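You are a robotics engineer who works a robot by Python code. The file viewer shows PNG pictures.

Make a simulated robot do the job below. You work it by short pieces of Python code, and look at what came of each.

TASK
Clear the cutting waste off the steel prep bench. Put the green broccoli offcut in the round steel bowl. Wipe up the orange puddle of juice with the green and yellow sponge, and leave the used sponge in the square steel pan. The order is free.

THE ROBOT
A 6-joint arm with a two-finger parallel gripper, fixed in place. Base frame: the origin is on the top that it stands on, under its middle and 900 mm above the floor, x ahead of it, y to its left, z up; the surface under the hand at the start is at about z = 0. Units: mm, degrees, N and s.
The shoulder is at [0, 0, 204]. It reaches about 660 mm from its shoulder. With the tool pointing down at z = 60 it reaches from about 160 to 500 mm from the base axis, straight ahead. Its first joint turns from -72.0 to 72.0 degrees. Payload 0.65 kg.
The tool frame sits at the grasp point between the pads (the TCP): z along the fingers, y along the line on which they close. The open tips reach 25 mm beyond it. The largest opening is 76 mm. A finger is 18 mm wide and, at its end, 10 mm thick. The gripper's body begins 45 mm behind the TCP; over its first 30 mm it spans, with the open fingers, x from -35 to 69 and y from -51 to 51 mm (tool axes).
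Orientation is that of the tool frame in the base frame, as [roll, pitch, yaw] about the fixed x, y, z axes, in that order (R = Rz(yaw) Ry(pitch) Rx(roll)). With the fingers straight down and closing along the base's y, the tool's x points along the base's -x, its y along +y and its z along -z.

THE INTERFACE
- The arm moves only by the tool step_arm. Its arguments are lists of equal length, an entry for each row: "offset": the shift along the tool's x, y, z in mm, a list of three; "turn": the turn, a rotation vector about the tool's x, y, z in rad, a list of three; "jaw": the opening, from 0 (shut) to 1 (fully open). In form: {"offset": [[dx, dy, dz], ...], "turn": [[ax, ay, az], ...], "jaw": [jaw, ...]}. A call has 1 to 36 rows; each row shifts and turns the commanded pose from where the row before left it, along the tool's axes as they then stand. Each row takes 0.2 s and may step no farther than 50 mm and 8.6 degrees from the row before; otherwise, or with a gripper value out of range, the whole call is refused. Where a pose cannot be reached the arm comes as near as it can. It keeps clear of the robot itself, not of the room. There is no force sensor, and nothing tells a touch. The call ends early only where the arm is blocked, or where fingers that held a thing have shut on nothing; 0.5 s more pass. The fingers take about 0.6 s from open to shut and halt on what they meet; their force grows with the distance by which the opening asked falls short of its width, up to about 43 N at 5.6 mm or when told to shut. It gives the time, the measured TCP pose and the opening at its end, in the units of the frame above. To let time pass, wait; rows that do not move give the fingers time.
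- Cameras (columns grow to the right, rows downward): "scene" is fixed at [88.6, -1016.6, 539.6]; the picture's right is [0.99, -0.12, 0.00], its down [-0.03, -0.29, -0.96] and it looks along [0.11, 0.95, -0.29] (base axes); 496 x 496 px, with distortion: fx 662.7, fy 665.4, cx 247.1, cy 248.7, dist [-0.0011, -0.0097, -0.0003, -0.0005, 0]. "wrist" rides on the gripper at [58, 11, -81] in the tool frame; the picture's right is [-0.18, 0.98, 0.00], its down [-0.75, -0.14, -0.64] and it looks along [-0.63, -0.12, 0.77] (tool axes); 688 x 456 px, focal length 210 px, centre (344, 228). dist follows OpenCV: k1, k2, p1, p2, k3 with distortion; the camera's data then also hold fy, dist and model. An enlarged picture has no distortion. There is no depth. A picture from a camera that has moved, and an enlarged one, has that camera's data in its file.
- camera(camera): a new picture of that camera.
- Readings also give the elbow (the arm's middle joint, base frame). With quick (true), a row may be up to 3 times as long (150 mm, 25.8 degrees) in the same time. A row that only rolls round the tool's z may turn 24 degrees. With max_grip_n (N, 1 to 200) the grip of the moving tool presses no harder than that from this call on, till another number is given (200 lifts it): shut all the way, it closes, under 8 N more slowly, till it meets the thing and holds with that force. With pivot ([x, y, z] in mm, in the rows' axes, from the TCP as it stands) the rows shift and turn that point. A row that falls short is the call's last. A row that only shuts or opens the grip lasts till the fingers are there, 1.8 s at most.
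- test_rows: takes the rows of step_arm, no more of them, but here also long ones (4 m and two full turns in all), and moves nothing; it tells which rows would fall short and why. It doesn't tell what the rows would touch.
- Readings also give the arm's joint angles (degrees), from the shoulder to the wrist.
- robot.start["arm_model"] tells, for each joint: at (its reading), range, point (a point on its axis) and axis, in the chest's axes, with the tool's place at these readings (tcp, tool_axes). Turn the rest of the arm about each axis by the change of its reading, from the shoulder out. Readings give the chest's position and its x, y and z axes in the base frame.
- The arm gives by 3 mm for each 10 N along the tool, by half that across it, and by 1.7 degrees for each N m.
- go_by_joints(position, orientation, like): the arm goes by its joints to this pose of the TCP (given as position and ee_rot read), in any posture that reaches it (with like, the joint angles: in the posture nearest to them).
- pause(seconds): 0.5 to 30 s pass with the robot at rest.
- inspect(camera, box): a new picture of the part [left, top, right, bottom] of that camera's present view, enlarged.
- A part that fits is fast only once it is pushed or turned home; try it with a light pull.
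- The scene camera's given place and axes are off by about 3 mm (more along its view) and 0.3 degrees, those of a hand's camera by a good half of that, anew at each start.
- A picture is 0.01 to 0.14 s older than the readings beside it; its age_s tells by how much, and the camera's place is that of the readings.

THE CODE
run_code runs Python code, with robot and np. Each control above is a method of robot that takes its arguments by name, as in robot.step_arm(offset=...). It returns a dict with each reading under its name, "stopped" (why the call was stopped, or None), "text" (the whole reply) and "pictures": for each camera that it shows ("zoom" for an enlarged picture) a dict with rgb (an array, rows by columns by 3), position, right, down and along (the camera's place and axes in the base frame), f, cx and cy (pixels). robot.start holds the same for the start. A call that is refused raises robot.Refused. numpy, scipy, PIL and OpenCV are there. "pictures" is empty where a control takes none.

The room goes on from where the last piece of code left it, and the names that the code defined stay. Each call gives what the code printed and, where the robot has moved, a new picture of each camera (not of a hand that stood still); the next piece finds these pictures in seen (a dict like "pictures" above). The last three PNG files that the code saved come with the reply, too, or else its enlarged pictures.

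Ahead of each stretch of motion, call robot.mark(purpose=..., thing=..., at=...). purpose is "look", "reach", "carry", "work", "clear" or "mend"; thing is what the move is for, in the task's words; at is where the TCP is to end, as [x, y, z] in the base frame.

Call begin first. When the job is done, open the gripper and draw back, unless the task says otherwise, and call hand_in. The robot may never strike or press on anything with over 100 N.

Request:
begin()

```text
The code runs in /workdir/runs/start0.
t: 0.0
position: [295.8, 135.7, 311.6]
ee_rot: [179.9, 0.1, 180.0]
finger_gap: 75.7
joint angles: [-24.6, 11.9, 0.0, 66.8, 0.0, 89.9, 24.6]
elbow: [36.6, 19.5, 395.5]
chest position: [0.0, 0.8, 203.7]
chest axes: [[1.0, -0.0002, 0.0], [0.0002, 1.0, 0.0], [0.0, 0.0, 1.0]]
at 0 s; pictures: scene, wrist
```

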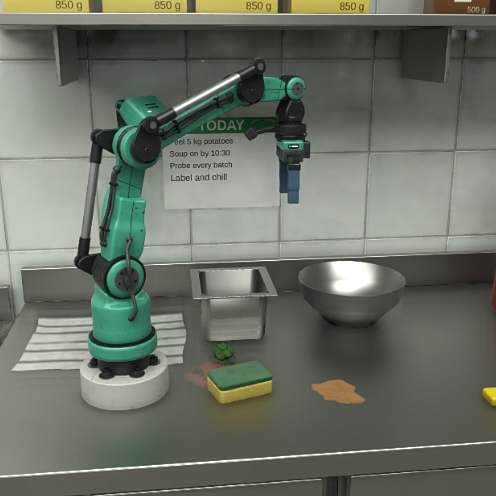

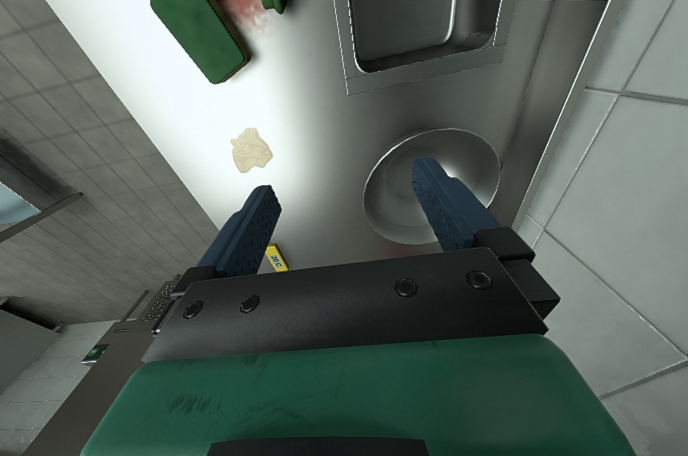

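```python
from PIL import Image
import json
s=robot.start
print({k:v for k,v in s.items() if k not in('pictures',)})
for k,p in s['pictures'].items():
    print(k,{a:b for a,b in p.items() if a!='rgb'})
z1=robot.inspect(camera='scene',box=[170,320,290,420])
z2=robot.inspect(camera='scene',box=[170,240,420,420])
z3=robot.inspect(camera='wrist',box=[130,0,350,200])
for z in (z1,z2,z3):
    print(z['text']); print({a:b for a,b in z['pictures']['zoom'].items() if a!='rgb'}, z['pictures']['zoom']['rgb'].shape)
```

```text
{'stopped': None, 'text': 't: 0.0\nposition: [295.8, 135.7, 311.6]\nee_rot: [179.9, 0.1, 180.0]\nfinger_gap: 75.7\njoint angles: [-24.6, 11.9, 0.0, 66.8, 0.0, 89.9, 24.6]\nelbow: [36.6, 19.5, 395.5]\nchest position: [0.0, 0.8, 203.7]\nchest axes: [[1.0, -0.0002, 0.0], [0.0002, 1.0, 0.0], [0.0, 0.0, 1.0]]', 't': 0.0, 'position': [295.8, 135.7, 311.6], 'ee_rot': [179.9, 0.1, 180.0], 'finger_gap': 75.7, 'joint angles': [-24.6, 11.9, 0.0, 66.8, 0.0, 89.9, 24.6], 'elbow': [36.6, 19.5, 395.5], 'chest position': [0.0, 0.8, 203.7], 'chest axes': [[1.0, -0.0002, 0.0], [0.0002, 1.0, 0.0], [0.0, 0.0, 1.0]], 'arm_model': {'at': [-24.64, 11.88, 0.0, 66.82, 0.04, 89.87, 24.61], 'range': [[-69.0, 69.0], [-52.0, 84.0], [0.0, 0.0], [28.0, 167.0], [-164.0, 164.0], [-115.0, 115.0], [-172.0, 172.0]], 'point': [[0.0, 0.0, -104.0], [0.0, 0.0, 0.0], [11.2, 5.2, 58.7], [37.4, 17.2, 195.7], [204.5, 93.8, 274.5], [295.4, 135.5, 274.5], [295.5, 135.6, 215.5]], 'axis': [[0.0, 0.0, -1.0], [0.0, 0.0, 0.0], [0.0, 0.0, 0.0], [0.0, 0.0, 0.0], [0.909, 0.4169, 0.0], [-0.4169, 0.909, 0.0007], [0.0017, 0.0016, -1.0]], 'slides': [False, False, False, False, False, False, False], 'tcp': [295.7, 135.8, 108.5], 'tool_axes': [[-1.0, -0.0004, -0.0017], [-0.0004, 1.0, 0.0016], [0.0017, 0.0016, -1.0]]}}
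scene {'position': array([   88.6, -1016.6,   539.6]), 'right': array([ 0.993 , -0.1179,  0.    ]), 'down': array([-0.0341, -0.2873, -0.9572]), 'along': array([ 0.1129,  0.9505, -0.2893]), 'f': 662.7, 'cx': 247.1, 'cy': 248.7, 'fy': 665.4, 'dist': array([-0.0011, -0.0097, -0.0003, -0.0005,  0.    ]), 'model': 'radial', 'age_s': 0.056}
wrist {'position': array([237. , 147.2, 391.5]), 'right': array([0.1852, 0.9826, 0.0025]), 'down': array([ 0.7523, -0.1435,  0.6431]), 'along': array([ 0.6324, -0.1172, -0.7658]), 'f': 209.9, 'cx': 344.0, 'cy': 228.0, 'age_s': 0.024}
4.13 times; it has an f, cx and cy of its own
{'position': array([   88.6, -1016.6,   539.6]), 'right': array([ 0.993 , -0.1179,  0.    ]), 'down': array([-0.0341, -0.2873, -0.9572]), 'along': array([ 0.1129,  0.9505, -0.2893]), 'f': 2738.3, 'cx': 318.5, 'cy': -251.4, 'age_s': 0.056} (496, 496, 3)
1.98 times; it has an f, cx and cy of its own
{'position': array([   88.6, -1016.6,   539.6]), 'right': array([ 0.993 , -0.1179,  0.    ]), 'down': array([-0.0341, -0.2873, -0.9572]), 'along': array([ 0.1129,  0.9505, -0.2893]), 'f': 1313.7, 'cx': 152.8, 'cy': 87.3, 'age_s': 0.056} (496, 496, 3)
2.28 times; it has an f, cx and cy of its own
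{'position': array([237. , 147.2, 391.5]), 'right': array([0.1852, 0.9826, 0.0025]), 'down': array([ 0.7523, -0.1435,  0.6431]), 'along': array([ 0.6324, -0.1172, -0.7658]), 'f': 478.5, 'cx': 581.1, 'cy': 519.8, 'age_s': 0.024} (456, 688, 3)
at 0 s; pictures: 002_zoom.png, 003_zoom.png, 004_zoom.png
```

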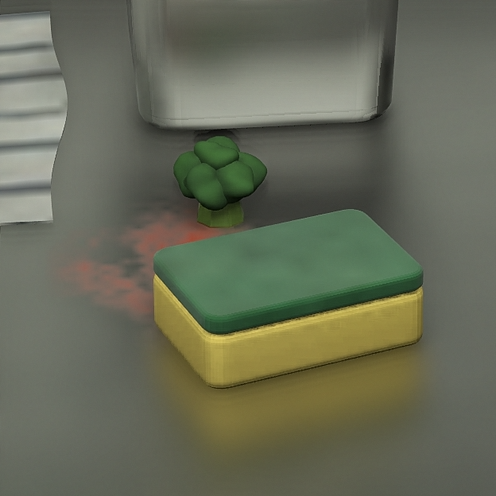

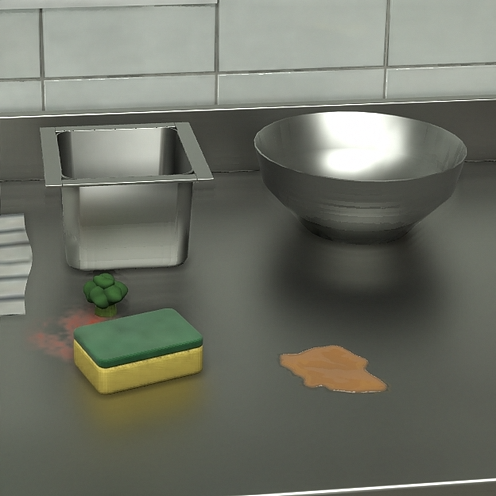

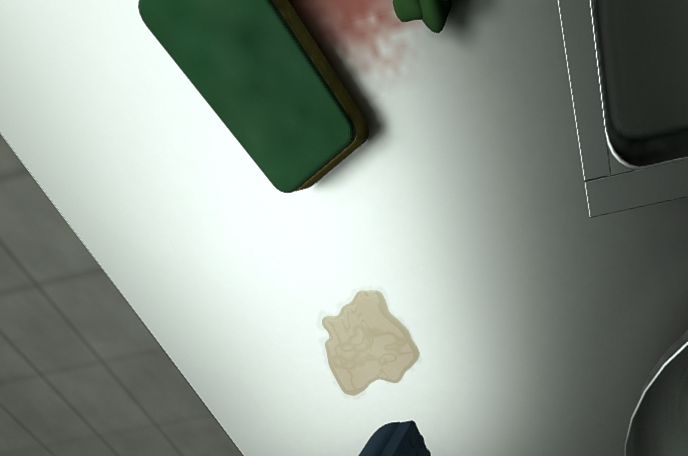

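```python
def ray(p,u,v):
    d=p['along']+p['right']*(u-p['cx'])/p['f']+p['down']*(v-p['cy'])/p.get('fy',p['f'])
    return np.array(p['position'],float),d/np.linalg.norm(d)
def hit(p,u,v,z=0):
    o,d=ray(p,u,v); return o+d*(z-o[2])/d[2]
def proj(p,X):
    r=np.array(X,float)-p['position']; a=r@p['along']
    return np.array([p['cx']+p['f']*(r@p['right'])/a,p['cy']+p.get('fy',p['f'])*(r@p['down'])/a])
def tri(*obs):
    A=np.zeros((3,3));b=np.zeros(3);L=[]
    for p,u,v in obs:
        o,d=ray(p,u,v);M=np.eye(3)-np.outer(d,d);A+=M;b+=M@o;L.append((o,M))
    X=np.linalg.solve(A,b);return X.round(1),[round(float(np.linalg.norm(M@(X-o))),1) for o,M in L]
np.set_printoptions(suppress=True,precision=2)
Z1,Z2,Z3=[z['pictures']['zoom'] for z in (z1,z2,z3)]
W0=s['pictures']['wrist'];S0=s['pictures']['scene']
print('sponge bottom',hit(Z1,213,389),hit(Z1,423,341),hit(Z1,154,322))
for zz in (28,32,36):
  print('sponge top',zz,[hit(Z1,*q,zz) for q in [(213,323),(427,271),(355,206),(150,251)]])
  print('  wrist',[hit(Z3,*q,zz) for q in [(283,198),(360,138),(135,10)]])
print('puddle scene',[hit(Z2,*q) for q in [(280,358),(330,346),(367,360),(387,388),(355,393),(305,385)]])
print('puddle wrist',[hit(Z3,*q) for q in [(323,320),(370,290),(419,353),(400,381),(352,395),(330,365)]])
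print('broc base',hit(Z1,220,222))
print('pan rim',tri((Z2,213,179),(Z3,590,217)),tri((Z2,189,122),(W0,501,63)))
z4=robot.inspect(camera='scene',box=[200,325,250,375])
z5=robot.inspect(camera='scene',box=[295,350,385,430])
z6=robot.inspect(camera='wrist',box=[310,0,560,250])
Z4,Z5,Z6=[z['pictures']['zoom'] for z in (z4,z5,z6)]
```

```text
sponge bottom [158.7 -83.    0. ] [244.51 -55.8    0.  ] [139.4  -27.81   0.  ]
sponge top 28 [array([159.05, -82.55,  28.  ]), array([246.6 , -50.64,  28.  ]), array([225.77,   9.52,  28.  ]), array([138.71, -20.68,  28.  ])]
  wrist [array([240.36, -44.52,  28.  ]), array([221.82,  17.51,  28.  ]), array([151.52, -73.  ,  28.  ])]
sponge top 32 [array([158.5 , -89.85,  32.  ]), array([245.36, -58.19,  32.  ]), array([224.7 ,   1.49,  32.  ]), array([138.32, -28.47,  32.  ])]
  wrist [array([240.32, -42.41,  32.  ]), array([221.99,  18.93,  32.  ]), array([152.46, -70.58,  32.  ])]
sponge top 36 [array([157.95, -97.15,  36.  ]), array([244.13, -65.75,  36.  ]), array([223.63,  -6.53,  36.  ]), array([137.93, -36.26,  36.  ])]
  wrist [array([240.28, -40.3 ,  36.  ]), array([222.16,  20.36,  36.  ]), array([153.4 , -68.16,  36.  ])]
puddle scene [array([312.65, -40.76,   0.  ]), array([359.79, -25.01,   0.  ]), array([384.64, -52.79,   0.  ]), array([388.04, -99.87,   0.  ]), array([ 360.28, -104.52,    0.  ]), array([323.34, -87.37,   0.  ])]
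puddle wrist [array([319.55, -74.8 ,   0.  ]), array([305.93, -28.13,   0.  ]), array([358.47, -10.87,   0.  ]), array([378.31, -36.57,  -0.  ]), array([382.55, -83.26,   0.  ]), array([354.16, -88.23,   0.  ])]
broc base [173.18  57.27   0.  ]
pan rim (array([281.1, 144.7,  92.2]), [3.3, 3.3]) (array([283. , 319.1,  92.3]), [3.7, 3.7])
at 0 s; pictures: 005_zoom.png, 006_zoom.png, 007_zoom.png
```

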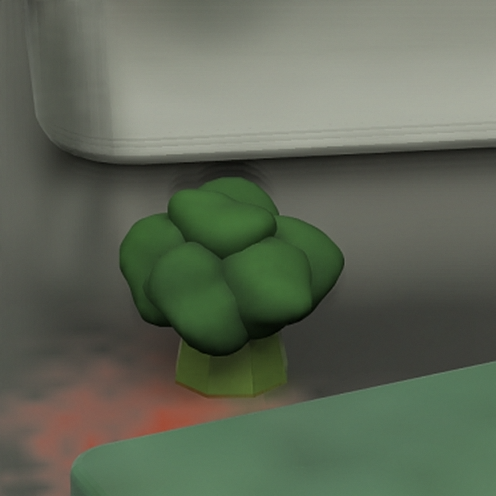

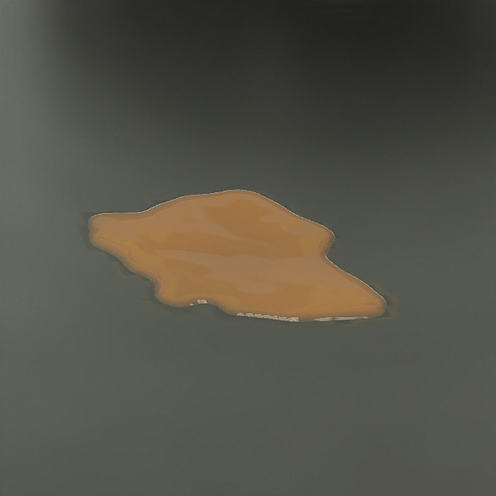

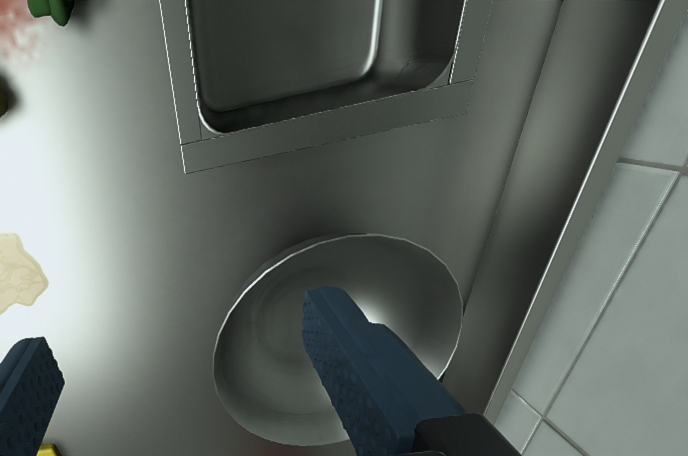

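```python
import cv2
from scipy.spatial.transform import Rotation as Rot
def draw(p,pts,name,lines=(),scale=1):
    im=np.ascontiguousarray(p['rgb']).copy()
    if scale!=1: im=cv2.resize(im,None,fx=scale,fy=scale,interpolation=cv2.INTER_CUBIC)
    for X in pts:
        u=proj(p,X)*scale; cv2.circle(im,(int(round(u[0])),int(round(u[1]))),2,(255,0,255),-1)
    for L in lines:
        q=np.array([proj(p,X)*scale for X in L]).round().astype(np.int32)
        cv2.polylines(im,[q],False,(255,0,0),1)
    Image.fromarray(im).save(name)
def circ(c,r,n=60): return [np.array(c)+[r*np.cos(a),r*np.sin(a),0] for a in np.linspace(0,2*np.pi,n)]
Zb=robot.inspect(camera='scene',box=[70,315,180,425])['pictures']['zoom']
Zf=robot.inspect(camera='scene',box=[245,130,335,220])['pictures']['zoom']
draw(Zb,[[0,0,0]],'a.png',[circ([0,0,0],75)],2)
P=np.array(s['position'])
draw(Zf,[P+[dx,dy,-25] for dx in(-9,9) for dy in (-48,-38,38,48)],'b.png',scale=2)
draw(W0,[P+[dx,dy,-25] for dx in(-9,9) for dy in (-48,-38,38,48)],'c.png',scale=2)
```

```text
at 0 s; pictures: a.png, b.png, c.png
```

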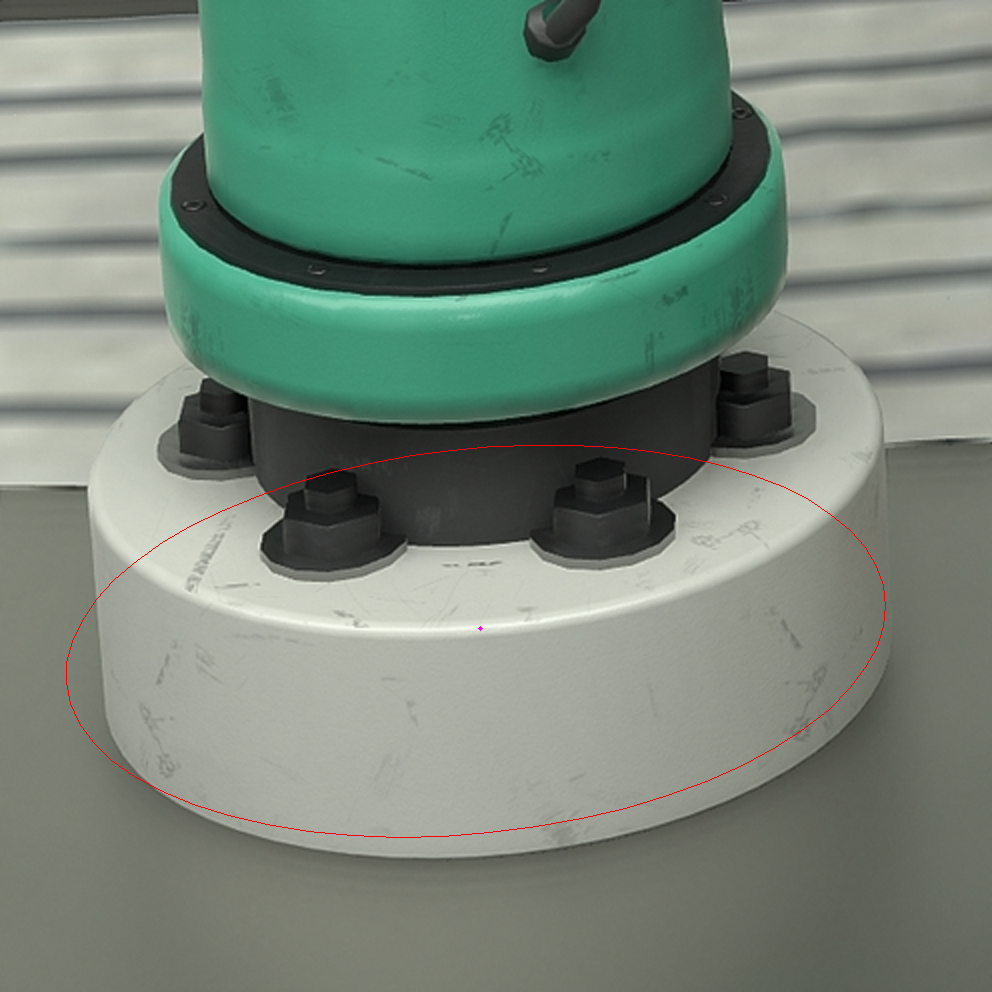

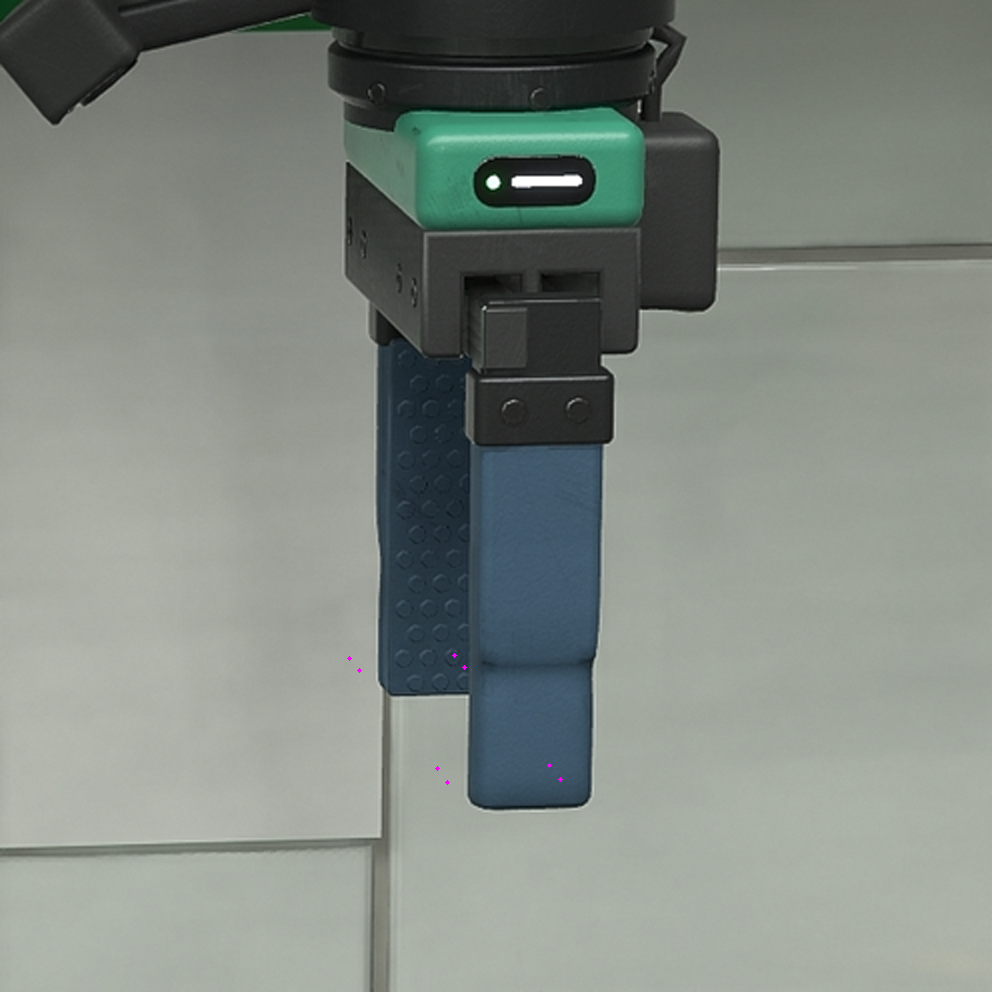

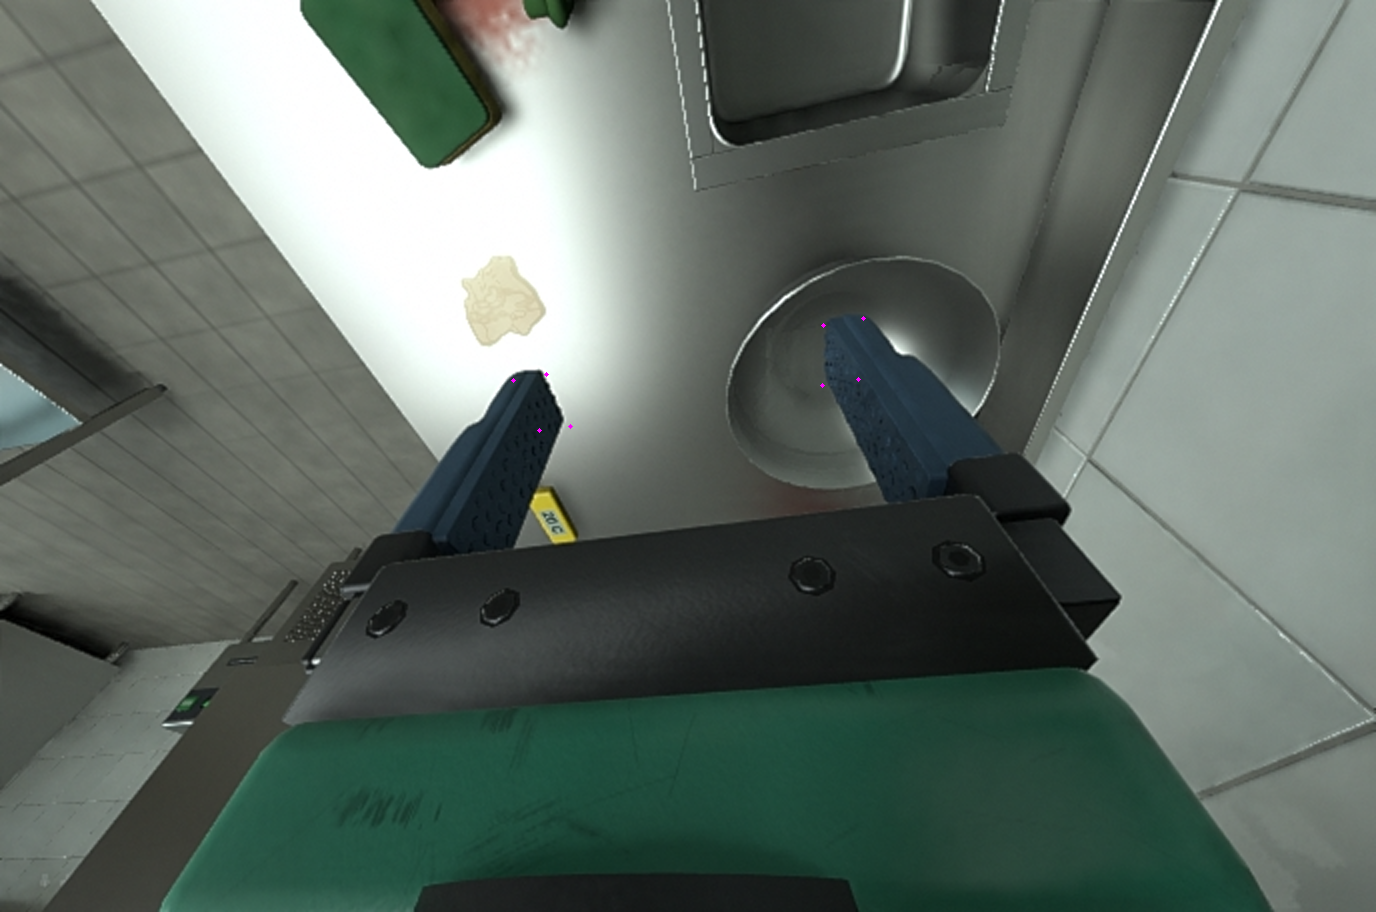

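```python
def fix(p):
    q=dict(p);k=p['f']/662.7;q['cx']=p['cx']+2.45*k;q['cy']=p['cy']+3.0*k;return q
F1,F2,F4,F5=[fix(p) for p in (Z1,Z2,Z4,Z5)]
print('sponge bottom',hit(F1,213,389),hit(F1,423,341),hit(F1,154,322))
for zz in (28,30):
  print('sponge top',zz,[hit(F1,*q,zz) for q in [(213,323),(427,271),(355,206),(150,251)]])
  print('  wrist',[hit(Z3,*q,zz) for q in [(283,198),(360,138),(135,10)]])
print('puddle scene',[hit(F2,*q) for q in [(280,358),(330,346),(367,360),(387,388),(355,393),(305,385)]])
print('broc base',hit(F4,232,381),hit(F4,176,381),hit(F4,288,378),hit(F4,232,397))
def aty(p,u,v,y):
    o,d=ray(p,u,v); return o+d*(y-o[1])/d[1]
yb=hit(F4,232,381)[1]
print('broc',[aty(F4,*q,yb) for q in [(120,260),(345,260),(225,190),(232,260)]])
print('broc wrist',hit(Z6,63,25,25),hit(Z6,30,8,25),hit(Z6,75,0,25))
print('pan rim',tri((F2,213,179),(Z3,590,217)),tri((F2,189,122),(W0,501,63)))
print([hit(F2,*q,98) for q in [(213,179),(189,122),(41,127),(46,185)]])
print('pan bottom',[hit(F2,*q,0) for q in [(72,269),(183,265)]])
from scipy.optimize import least_squares
ob=[(F2,254,141),(F2,467,152),(F2,350,111),(F2,370,181),(F2,300,172),(F2,430,176),(F2,420,120),(F2,290,117),
(Z6,360,234),(Z6,463,305),(Z6,213,365),(Z6,300,445),(Z6,250,285),(Z6,430,255)]
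def res(x): return [np.linalg.norm(hit(p,u,v,x[2])[:2]-x[:2])-x[3] for p,u,v in ob]
r=least_squares(res,[450,230,70,95]);print('bowl',r.x,r.fun)
```

```text
sponge bottom [155.57 -73.21   0.  ] [242.02 -45.43   0.  ] [135.94 -17.05   0.  ]
sponge top 28 [array([155.98, -72.39,  28.  ]), array([244.21, -39.79,  28.  ]), array([223.07,  21.51,  28.  ]), array([135.28,  -9.39,  28.  ])]
  wrist [array([240.36, -44.52,  28.  ]), array([221.82,  17.51,  28.  ]), array([151.52, -73.  ,  28.  ])]
sponge top 30 [array([155.71, -76.08,  30.  ]), array([243.61, -43.61,  30.  ]), array([222.54,  17.45,  30.  ]), array([135.1 , -13.32,  30.  ])]
  wrist [array([240.34, -43.47,  30.  ]), array([221.91,  18.22,  30.  ]), array([151.99, -71.79,  30.  ])]
puddle scene [array([310.73, -30.05,   0.  ]), array([358.26, -13.95,   0.  ]), array([383.37, -42.22,   0.  ]), array([386.85, -90.13,   0.  ]), array([358.86, -94.89,   0.  ]), array([321.59, -77.48,   0.  ])]
broc base [170.08  70.66   0.  ] [159.94  71.87   0.  ] [180.34  70.67   0.  ] [169.57  64.23   0.  ]
broc [array([150.06,  70.66,  25.27]), array([190.94,  70.66,  22.98]), array([169.25,  70.66,  38.03]), array([170.36,  70.66,  24.13])]
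broc wrist [187.7   78.74  25.  ] [176.21  60.33  25.  ] [178.27  90.75  25.  ]
pan rim (array([278.3, 145. ,  98.5]), [1.4, 1.4]) (array([279.4, 314.3, 100.9]), [1.3, 1.3])
[array([280.05, 146.81,  98.  ]), array([281.96, 323.36,  98.  ]), array([122.15, 324.95,  98.  ]), array([120.99, 149.48,  98.  ])]
pan bottom [array([144.96, 172.54,   0.  ]), array([254.73, 169.07,   0.  ])]
bowl [450.34 251.98  90.96 110.53] [-2.17  1.24  2.41  0.78  0.06  2.05  2.82 -0.68  1.59 -0.82 -1.1  -6.1
  1.62 -1.7 ]
at 0 s; pictures: none, as the robot has not moved
```

```python
from scipy.spatial.transform import Slerp
def Rdown(yaw,tilt=0):
    # yaw: heading of the hand about base z; tilt: fingers lean outward (along the heading)
    return Rot.from_euler('z',yaw,degrees=True)*Rot.from_euler('y',-tilt,degrees=True)*Rot.from_euler('xyz',[180,0,180],degrees=True)
cmd={'p':np.array(s['position'],float),'R':Rot.from_euler('xyz',s['ee_rot'],degrees=True),'j':1.0}
def dense(pts,rad):
    pts=[np.array(p,float) for p in pts];out=[pts[0]]
    for i in range(1,len(pts)-1):
        a,b,c=pts[i-1:i+2];r=rad[i-1] if hasattr(rad,'__len__') else rad
        la,lc=np.linalg.norm(a-b),np.linalg.norm(c-b)
        p0=b+(a-b)/la*min(r,la*(1 if i==1 else .5));p2=b+(c-b)/lc*min(r,lc*(1 if i==len(pts)-2 else .5))
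        for t in np.linspace(0,1,25): out.append((1-t)**2*p0+2*t*(1-t)*b+t*t*p2)
    out.append(pts[-1]);out=np.array(out)
    S=np.r_[0,np.cumsum(np.linalg.norm(np.diff(out,axis=0),axis=1))]
    return out,S
def plan(pts,R=None,jaw=None,step=38,rad=50,rwin=(0,1),jwin=(0,1),ramp=(2,3),start=None):
    st=start or cmd
    D,S=dense([st['p']]+list(pts),rad);L=S[-1]
    R=R if R is not None else st['R'];jaw=st['j'] if jaw is None else jaw
    sl=Slerp([0,1],Rot.concatenate([st['R'],R]))
    n=1
    while True:
        w=np.array([min(1,(i+1)/(ramp[0]+1),(n-i)/(ramp[1]+1)) for i in range(n)]);u=np.cumsum(w)/w.sum()
        f=np.clip((u-rwin[0])/(rwin[1]-rwin[0]),0,1)
        if (w/w.sum()*L).max()<=step and np.diff(np.r_[0,f]).max()*np.degrees((st['R'].inv()*R).magnitude())<8: break
        n+=1
    g=np.clip((u-jwin[0])/(jwin[1]-jwin[0]),0,1)
    return [{'p':np.array([np.interp(a*L,S,D[:,k]) for k in range(3)]),'R':sl(float(b)),'j':float(st['j']+(jaw-st['j'])*c)} for a,b,c in zip(u,f,g)]
def rows(P,start=None):
    c=start or cmd;o=[];t=[];j=[]
    for q in P:
        o.append(c['R'].inv().apply(q['p']-c['p']).tolist());t.append((c['R'].inv()*q['R']).as_rotvec().tolist());j.append(min(1,max(0,q['j'])));c=q
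    return dict(offset=o,turn=t,jaw=j)
def go(P,**kw):
    global cmd,last
    r=robot.step_arm(**rows(P),**kw);cmd=dict(P[-1]);last=r
    print(len(P),'rows; cmd',cmd['p'],cmd['R'].as_euler('xyz',degrees=True));print(r['text'],'| stopped:',r['stopped'])
    return r
def test(P): print(robot.test_rows(**rows(P))['text'])
def Q(p,R,j=1): return {'p':np.array(p,float),'R':R,'j':j}
test([Q([170,71,110],Rdown(0)),Q([170,71,32],Rdown(0)),Q([190,71,160],Rdown(0)),Q([440,246,160],Rdown(25)),Q([440,246,42],Rdown(25))])
test([Q([170,71,110],Rdown(0)),Q([170,71,32],Rdown(0)),Q([190,71,160],Rdown(0)),Q([425,238,160],Rdown(25)),Q([432,242,42],Rdown(25)),Q([425,238,160],Rdown(25)),Q([189,-29,110],Rdown(20)),Q([189,-29,30],Rdown(20)),Q([420,-90,30],Rdown(20)),Q([200,233,180],Rdown(20)),Q([200,233,40],Rdown(90))])
```

```text
would fall short: row 2, 4, 5 (row 2: joint 3 at its end (1 is at the shoulder); short by 7.0 mm and 0.0 degrees; no clear posture reaches the last pose from here; it does with the tool turned by [6.0, -14.0, 0.0] degrees about the base axes)
would fall short: row 2, 4, 6, 8 (row 2: joint 3 at its end (1 is at the shoulder); short by 7.0 mm and 0.0 degrees; another posture of the arm reaches the last pose)
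at 0 s; pictures: scene, wrist
```

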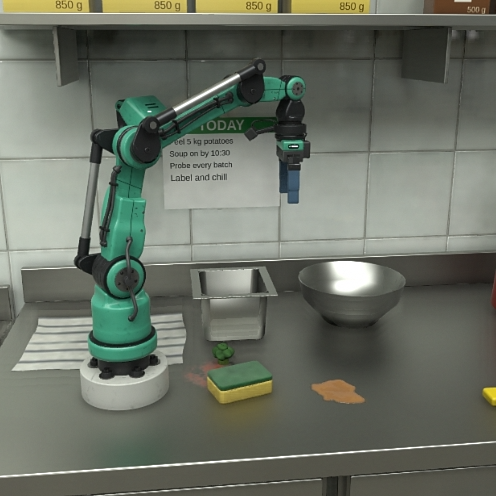

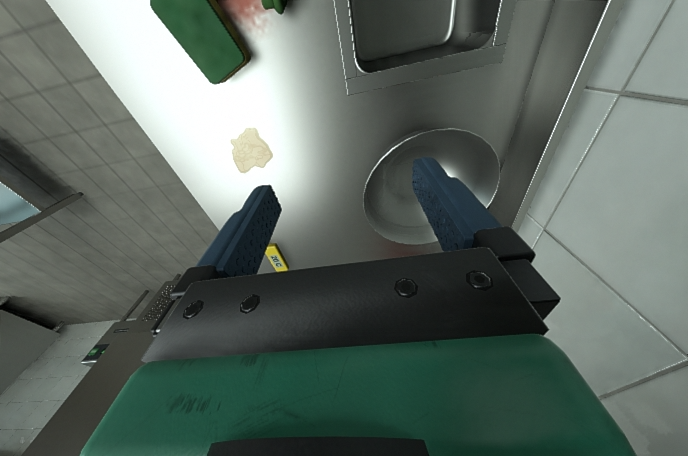

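```python
def ik(p,R):
    w=np.array(p)-R.apply([0,0,166.0]);r=np.hypot(w[0],w[1]);h=w[2]-203.7
    L1=200;L2=np.hypot(283.9,78.8);d=np.hypot(r,h)
    if d>L1+L2: return ('far',round(d-L1-L2,1))
    a=np.degrees(np.arctan2(r,h));b=np.degrees(np.arccos((L1**2+d*d-L2**2)/(2*L1*d)));c=np.degrees(np.arccos((L2**2+d*d-L1**2)/(2*L2*d)))
    return np.array([-np.degrees(np.arctan2(w[1],w[0])),a-b,a+c-(np.degrees(np.arctan2(283.9,78.8))-66.82)])
print(ik(s['position'],cmd['R']))
for t in (0,-4,-6,-8,-10,-12):
    print(t,ik([170,71,32],Rdown(0,t)),ik([170,71,38],Rdown(0,t)),ik([189,-29,32],Rdown(20,t)),ik([189,-29,36],Rdown(20,t)))
for t in (0,10,15,20,25):
    print(t,ik([445,249,160],Rdown(29,t)),ik([445,249,45],Rdown(29,t)))
for t in (-5,-8):
    test([Q([170,71,110],Rdown(0,t)),Q([170,71,33],Rdown(0,t))])
for z in (33,35,37):
    test([Q([191,-28,110],Rdown(20)),Q([191,-28,z],Rdown(20))])
for t in (8,12,16):
    test([Q([400,225,160],Rdown(29,t)),Q([440,247,110],Rdown(29,t)),Q([445,249,45],Rdown(29,t))])
```

```text
[-24.62  11.82  66.95]
0 [-22.67  -8.25 126.05] [-22.67 -10.15 124.18] [  8.72  -5.96 126.32] [  8.72  -7.19 125.12]
-4 [-21.36  -4.65 126.54] [-21.36  -6.45 124.78] [  7.14  -2.67 126.66] [  7.14  -3.83 125.52]
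-6 [-20.76  -2.85 126.79] [-20.76  -4.6  125.07] [  6.41  -1.   126.85] [  6.41  -2.13 125.74]
-8 [-20.19  -1.04 127.04] [-20.19  -2.75 125.37] [  5.72   0.69 127.05] [  5.72  -0.42 125.97]
-10 [-19.65   0.76 127.3 ] [-19.65  -0.91 125.67] [  5.06   2.38 127.25] [  5.06   1.29 126.2 ]
-12 [-19.15   2.56 127.55] [-19.15   0.93 125.96] [  4.44   4.08 127.47] [  4.44   3.02 126.44]
0 ('far', np.float64(29.8)) ('far', np.float64(15.3))
10 ('far', np.float64(1.2)) [-29.24  73.09  92.78]
15 [-29.25  59.75  79.24] [-29.25  66.26  97.86]
20 [-29.26  52.5   84.17] [-29.26  61.35 101.89]
25 [-29.27  47.14  88.04] [-29.27  57.54 105.43]
would fall short: row 2 (row 2: joint 3 at its end (1 is at the shoulder); short by 4.0 mm and 0.0 degrees; no clear posture reaches the last pose from here; it does with the tool turned by [-11.0, 11.0, 1.0] degrees about the base axes)
every row is in reach
would fall short: row 2 (row 2: joint 3 at its end (1 is at the shoulder); short by 4.0 mm and 0.0 degrees; no clear posture reaches the last pose from here; it does with the tool turned by [-5.0, 14.0, 0.0] degrees about the base axes)
every row is in reach
every row is in reach
every row is in reach
every row is in reach
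every row is in reach
at 0 s; pictures: scene, wrist
```

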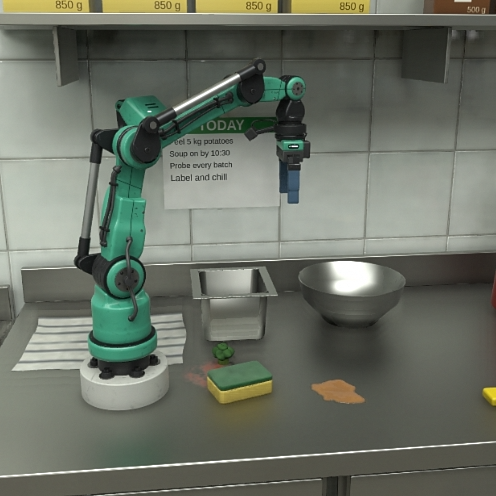

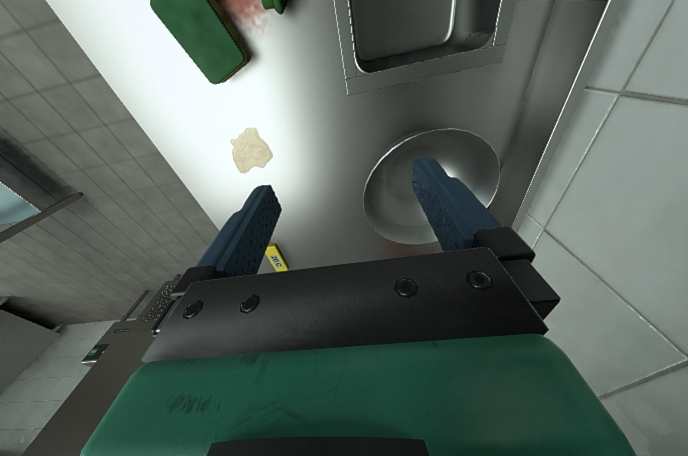

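```python
Rb=Rdown(0,-10)
gb=np.array([171.5,71,33.])
pre=gb-Rb.apply([0,0,62])
robot.mark(purpose='reach',thing='green broccoli offcut',at=gb.tolist())
P=plan([gb-Rb.apply([0,0,140]),pre],R=Rb,rad=70,rwin=(0,.85),step=42)
r=go(P)
```

```text
9 rows; cmd [182.27  71.    94.06] [180. -10. 180.]
t: 2.3
position: [181.9, 69.9, 96.5]
ee_rot: [179.9, -10.0, 179.9]
finger_gap: 75.7
joint angles: [-18.4, -5.1, 0.0, 135.8, 3.3, 99.4, 18.6]
elbow: [-17.2, -7.7, 400.8]
joints allow a turn about the tool's z of: [150.0, -190.0]
chest position: [0.0, 0.8, 203.7]
chest axes: [[1.0, 0.0, 0.0], [0.0, 1.0, 0.0], [0.0, 0.0, 1.0]] | stopped: None
at 2 s; pictures: scene, wrist
```

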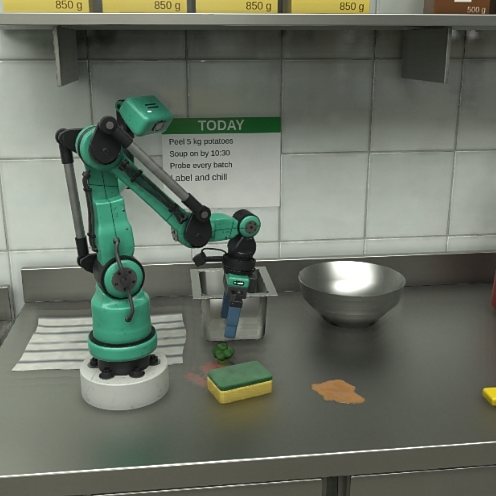

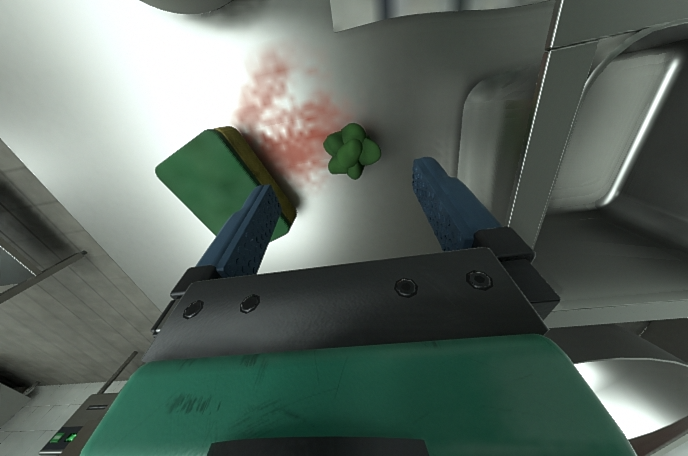

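```python
def ortho(p,x0,x1,y0,y1,z,name,k=6,grid=10):
    xs=np.arange(x0,x1,1/k);ys=np.arange(y1,y0,-1/k);X,Y=np.meshgrid(xs,ys)
    r=np.stack([X,Y,np.full_like(X,z)],-1)-p['position'];a=r@p['along']
    u=p['cx']+p['f']*(r@p['right'])/a;v=p['cy']+p.get('fy',p['f'])*(r@p['down'])/a
    im=cv2.remap(np.ascontiguousarray(p['rgb']),(u-.5).astype('f4'),(v-.5).astype('f4'),cv2.INTER_CUBIC)
    raw=im.copy();ov=im.copy()
    for x in range(int(np.ceil(x0/grid)*grid),int(x1),grid): cv2.line(ov,(int((x-x0)*k),0),(int((x-x0)*k),im.shape[0]),(0,0,255),1)
    for y in range(int(np.ceil(y0/grid)*grid),int(y1),grid): cv2.line(ov,(0,int((y1-y)*k)),(im.shape[1],int((y1-y)*k)),(0,0,255),1)
    im=cv2.addWeighted(im,.7,ov,.3,0)
    for x in range(int(np.ceil(x0/grid)*grid),int(x1),grid): cv2.putText(im,str(x),(int((x-x0)*k)+1,12),0,.38,(255,0,255),1)
    for y in range(int(np.ceil(y0/grid)*grid),int(y1),grid): cv2.putText(im,str(y),(1,int((y1-y)*k)-1),0,.38,(255,0,255),1)
    Image.fromarray(im).save(name);return raw
W1=seen['wrist'];print(W1['position'])
Zw=robot.inspect(camera='wrist',box=[300,110,410,190])['pictures']['zoom']
Zs=robot.inspect(camera='wrist',box=[130,110,330,250])['pictures']['zoom']
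print(Zw['position'])
_=ortho(Zw,135,210,35,110,25,'a.png',k=10)
_=ortho(Zs,120,260,-95,40,30,'b.png',k=6)
```

```text
[137.2  81.9 185.5]
[137.2  81.9 185.5]
at 2 s; pictures: a.png, b.png
```

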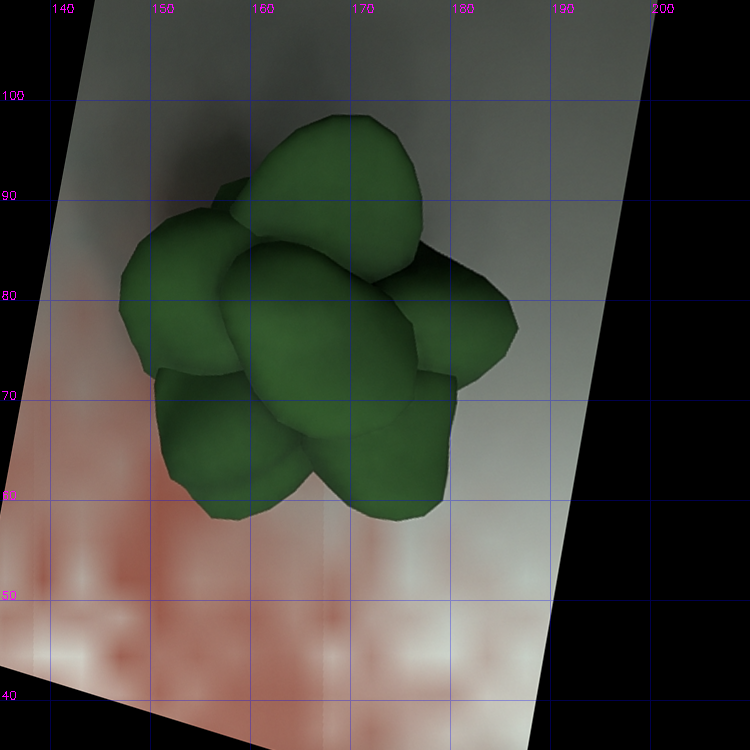

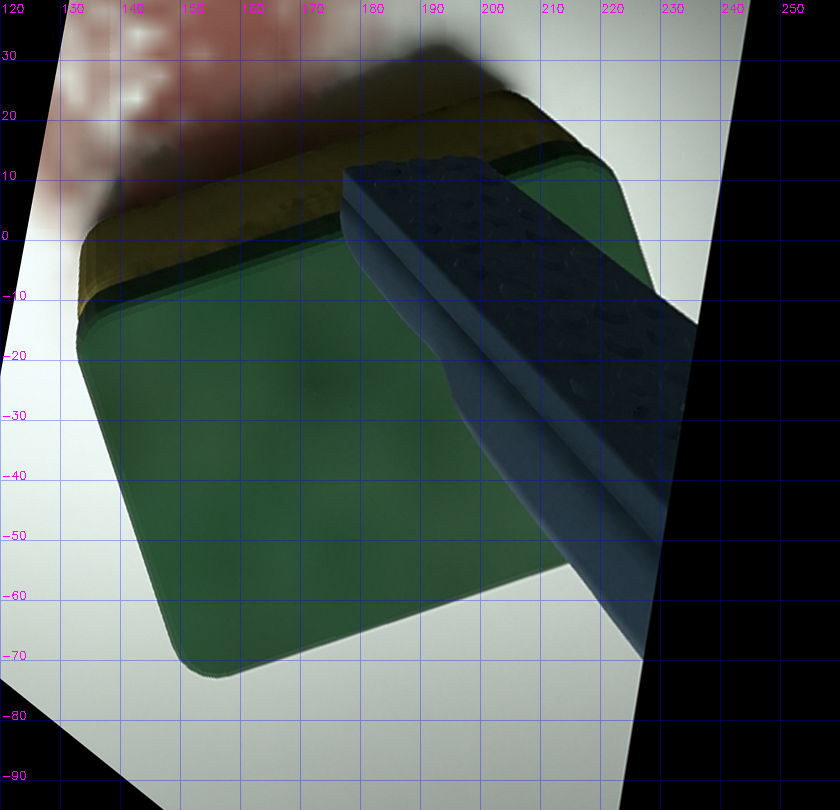

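```python
print('pan edge',hit(W1,554,0,99),hit(W1,508,222,99),hit(W1,597,45,99),hit(W1,545,50,99))
Zf=fix(robot.inspect(camera='scene',box=[180,265,290,375])['pictures']['zoom'])
Rm=Rot.from_euler('xyz',last['ee_rot'],degrees=True);Pm=np.array(last['position'])
draw(Zf,[Pm+Rm.apply([dx,dy,25]) for dx in(-9,9) for dy in (-48,-38,38,48)]+[[166.5,78,0],[147,78,25],[186.7,78,25]],'a.png',scale=2)
gb=np.array([170,79,32.])
test(plan([gb-Rb.apply([0,0,30]),gb],jaw=.82,step=22,rad=20))
```

```text
pan edge [121.7  143.36  99.  ] [195.23 144.77  99.  ] [134.77 159.06  99.  ] [133.12 143.99  99.  ]
every row is in reach
at 2 s; pictures: scene, wrist, a.png
```

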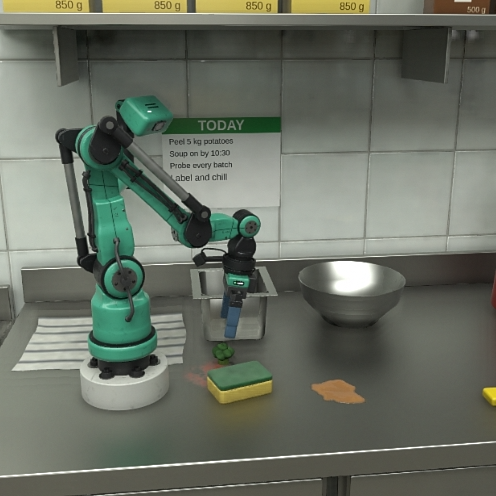

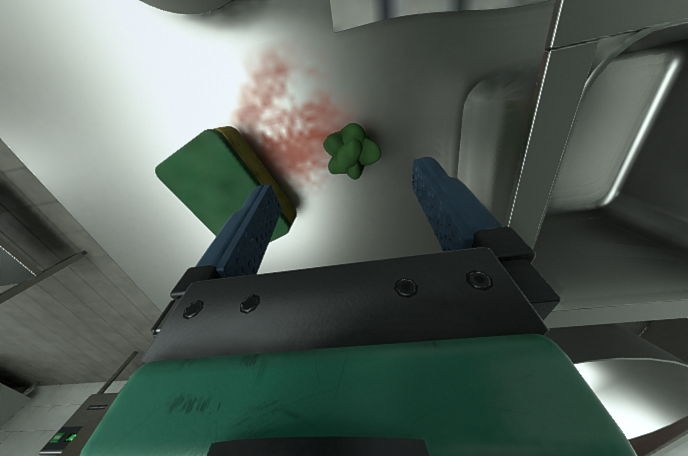

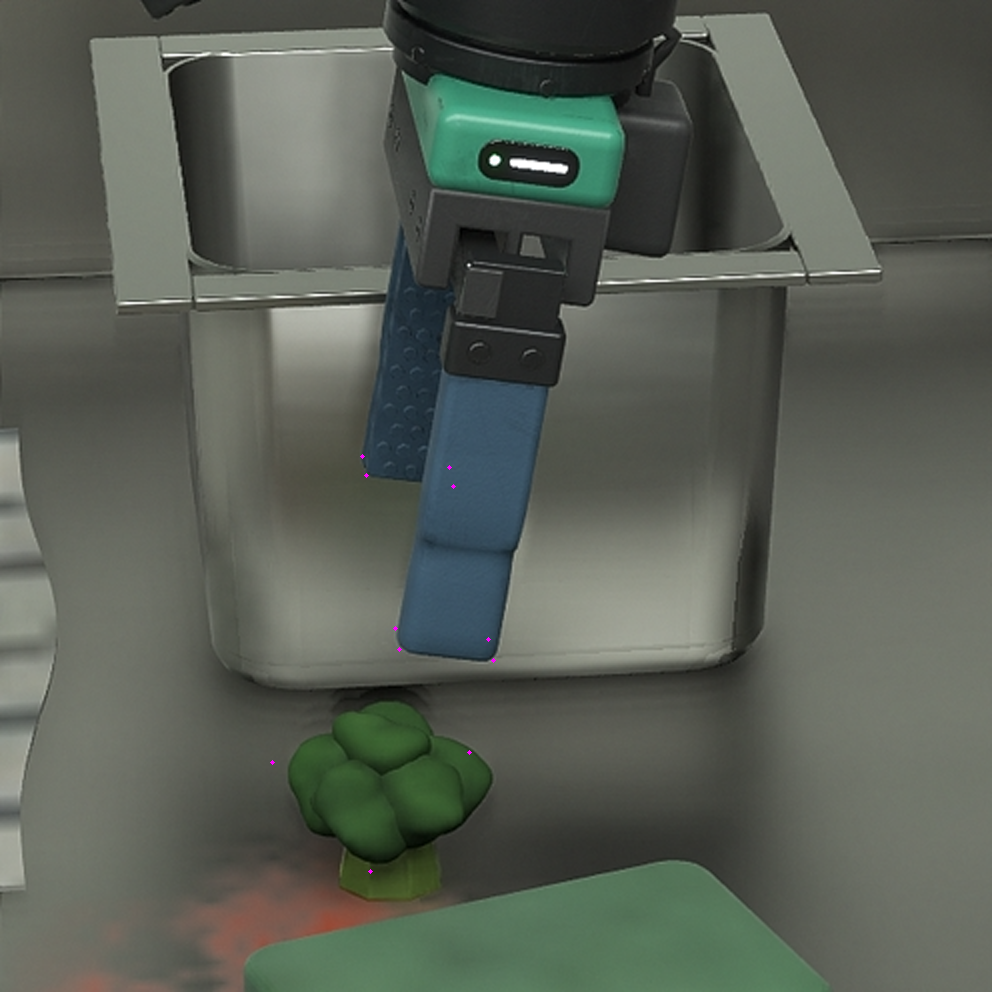

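```python
gb=np.array([172.2,77,31.])
robot.mark(purpose='reach',thing='green broccoli offcut',at=gb.tolist())
P=plan([gb-Rb.apply([0,0,30]),gb],jaw=.82,step=24,rad=20,ramp=(1,2))
r=go(P)
if np.linalg.norm(np.array(r['position'])-gb)<5 and not r['stopped']:
    r=go([Q(cmd['p'],cmd['R'],0)],max_grip_n=14)
```

```text
5 rows; cmd [172.2  77.   31. ] [180. -10. 180.]
t: 3.7
position: [172.4, 77.5, 32.7]
ee_rot: [179.9, -10.0, 179.9]
finger_gap: 63.3
joint angles: [-21.0, 20.7, 0.0, 166.9, 3.7, 99.2, 21.3]
elbow: [64.3, 25.5, 392.2]
joints allow a turn about the tool's z of: [150.0, -190.0]
chest position: [0.0, 0.8, 203.7]
chest axes: [[1.0, 0.0, 0.0], [0.0, 1.0, 0.0], [0.0, 0.0, 1.0]] | stopped: None
1 rows; cmd [172.2  77.   31. ] [180. -10. 180.]
t: 6.2
position: [172.3, 77.4, 32.6]
ee_rot: [179.9, -10.0, 179.9]
finger_gap: 37.3
joint angles: [-21.0, 20.7, 0.0, 167.0, 3.7, 99.3, 21.3]
elbow: [64.3, 25.5, 392.2]
joints allow a turn about the tool's z of: [150.0, -190.0]
chest position: [0.0, 0.8, 203.7]
chest axes: [[1.0, 0.0, 0.0], [0.0, 1.0, 0.0], [0.0, 0.0, 1.0]] | stopped: None
at 6 s; pictures: scene, wrist
```

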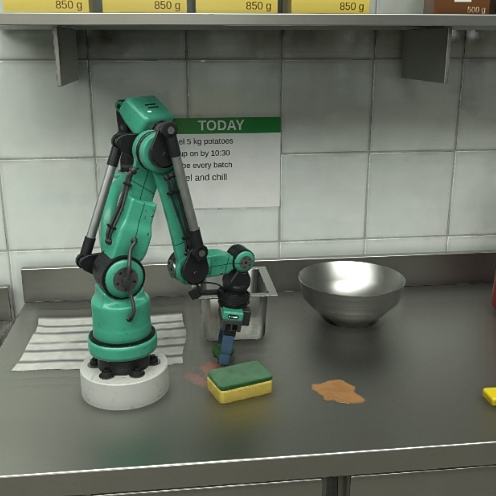

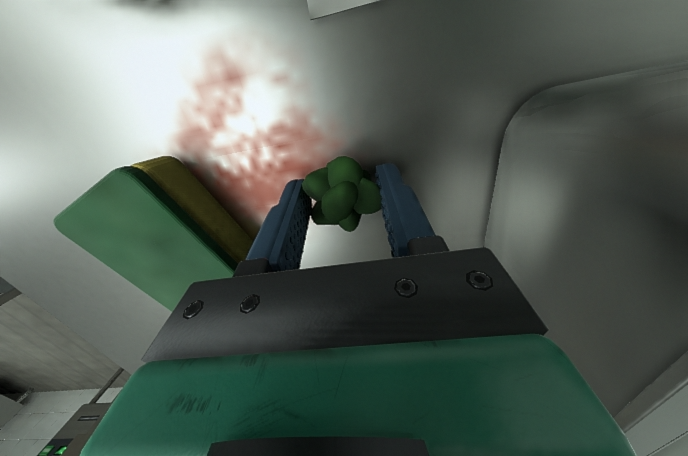

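```python
W2=seen['wrist']
Zbo=fix(robot.inspect(camera='scene',box=[290,235,415,360])['pictures']['zoom'])
draw(Zbo,[[450,252,0]],'a.png',[circ([450,252,91],110.5),circ([450,252,0],55)],2)
Zs2=robot.inspect(camera='wrist',box=[40,140,300,320])['pictures']['zoom']
_=ortho(Zs2,120,260,-95,40,30,'b.png',k=6)
Rw=Rdown(26,12)
P=plan([[190,77,165],[436,244,165],[444,249,95]],R=Rw,rad=[75,55],rwin=(.15,.75),step=42)
print(len(P));test(P)
for q in P: print(q['p'])
```

```text
14
every row is in reach
[173.96  77.    44.24]
[177.48  77.    70.71]
[183.99  77.86 110.18]
[201.43  86.6  144.62]
[231.3  105.26 162.53]
[264.41 127.51 165.  ]
[297.55 150.01 165.  ]
[330.7  172.52 165.  ]
[363.85 195.02 165.  ]
[396.99 217.51 164.69]
[427.23 237.95 150.19]
[439.72 246.28 124.58]
[442.87 248.29 104.93]
[444. 249.  95.]
at 6 s; pictures: scene, wrist, a.png, b.png
```

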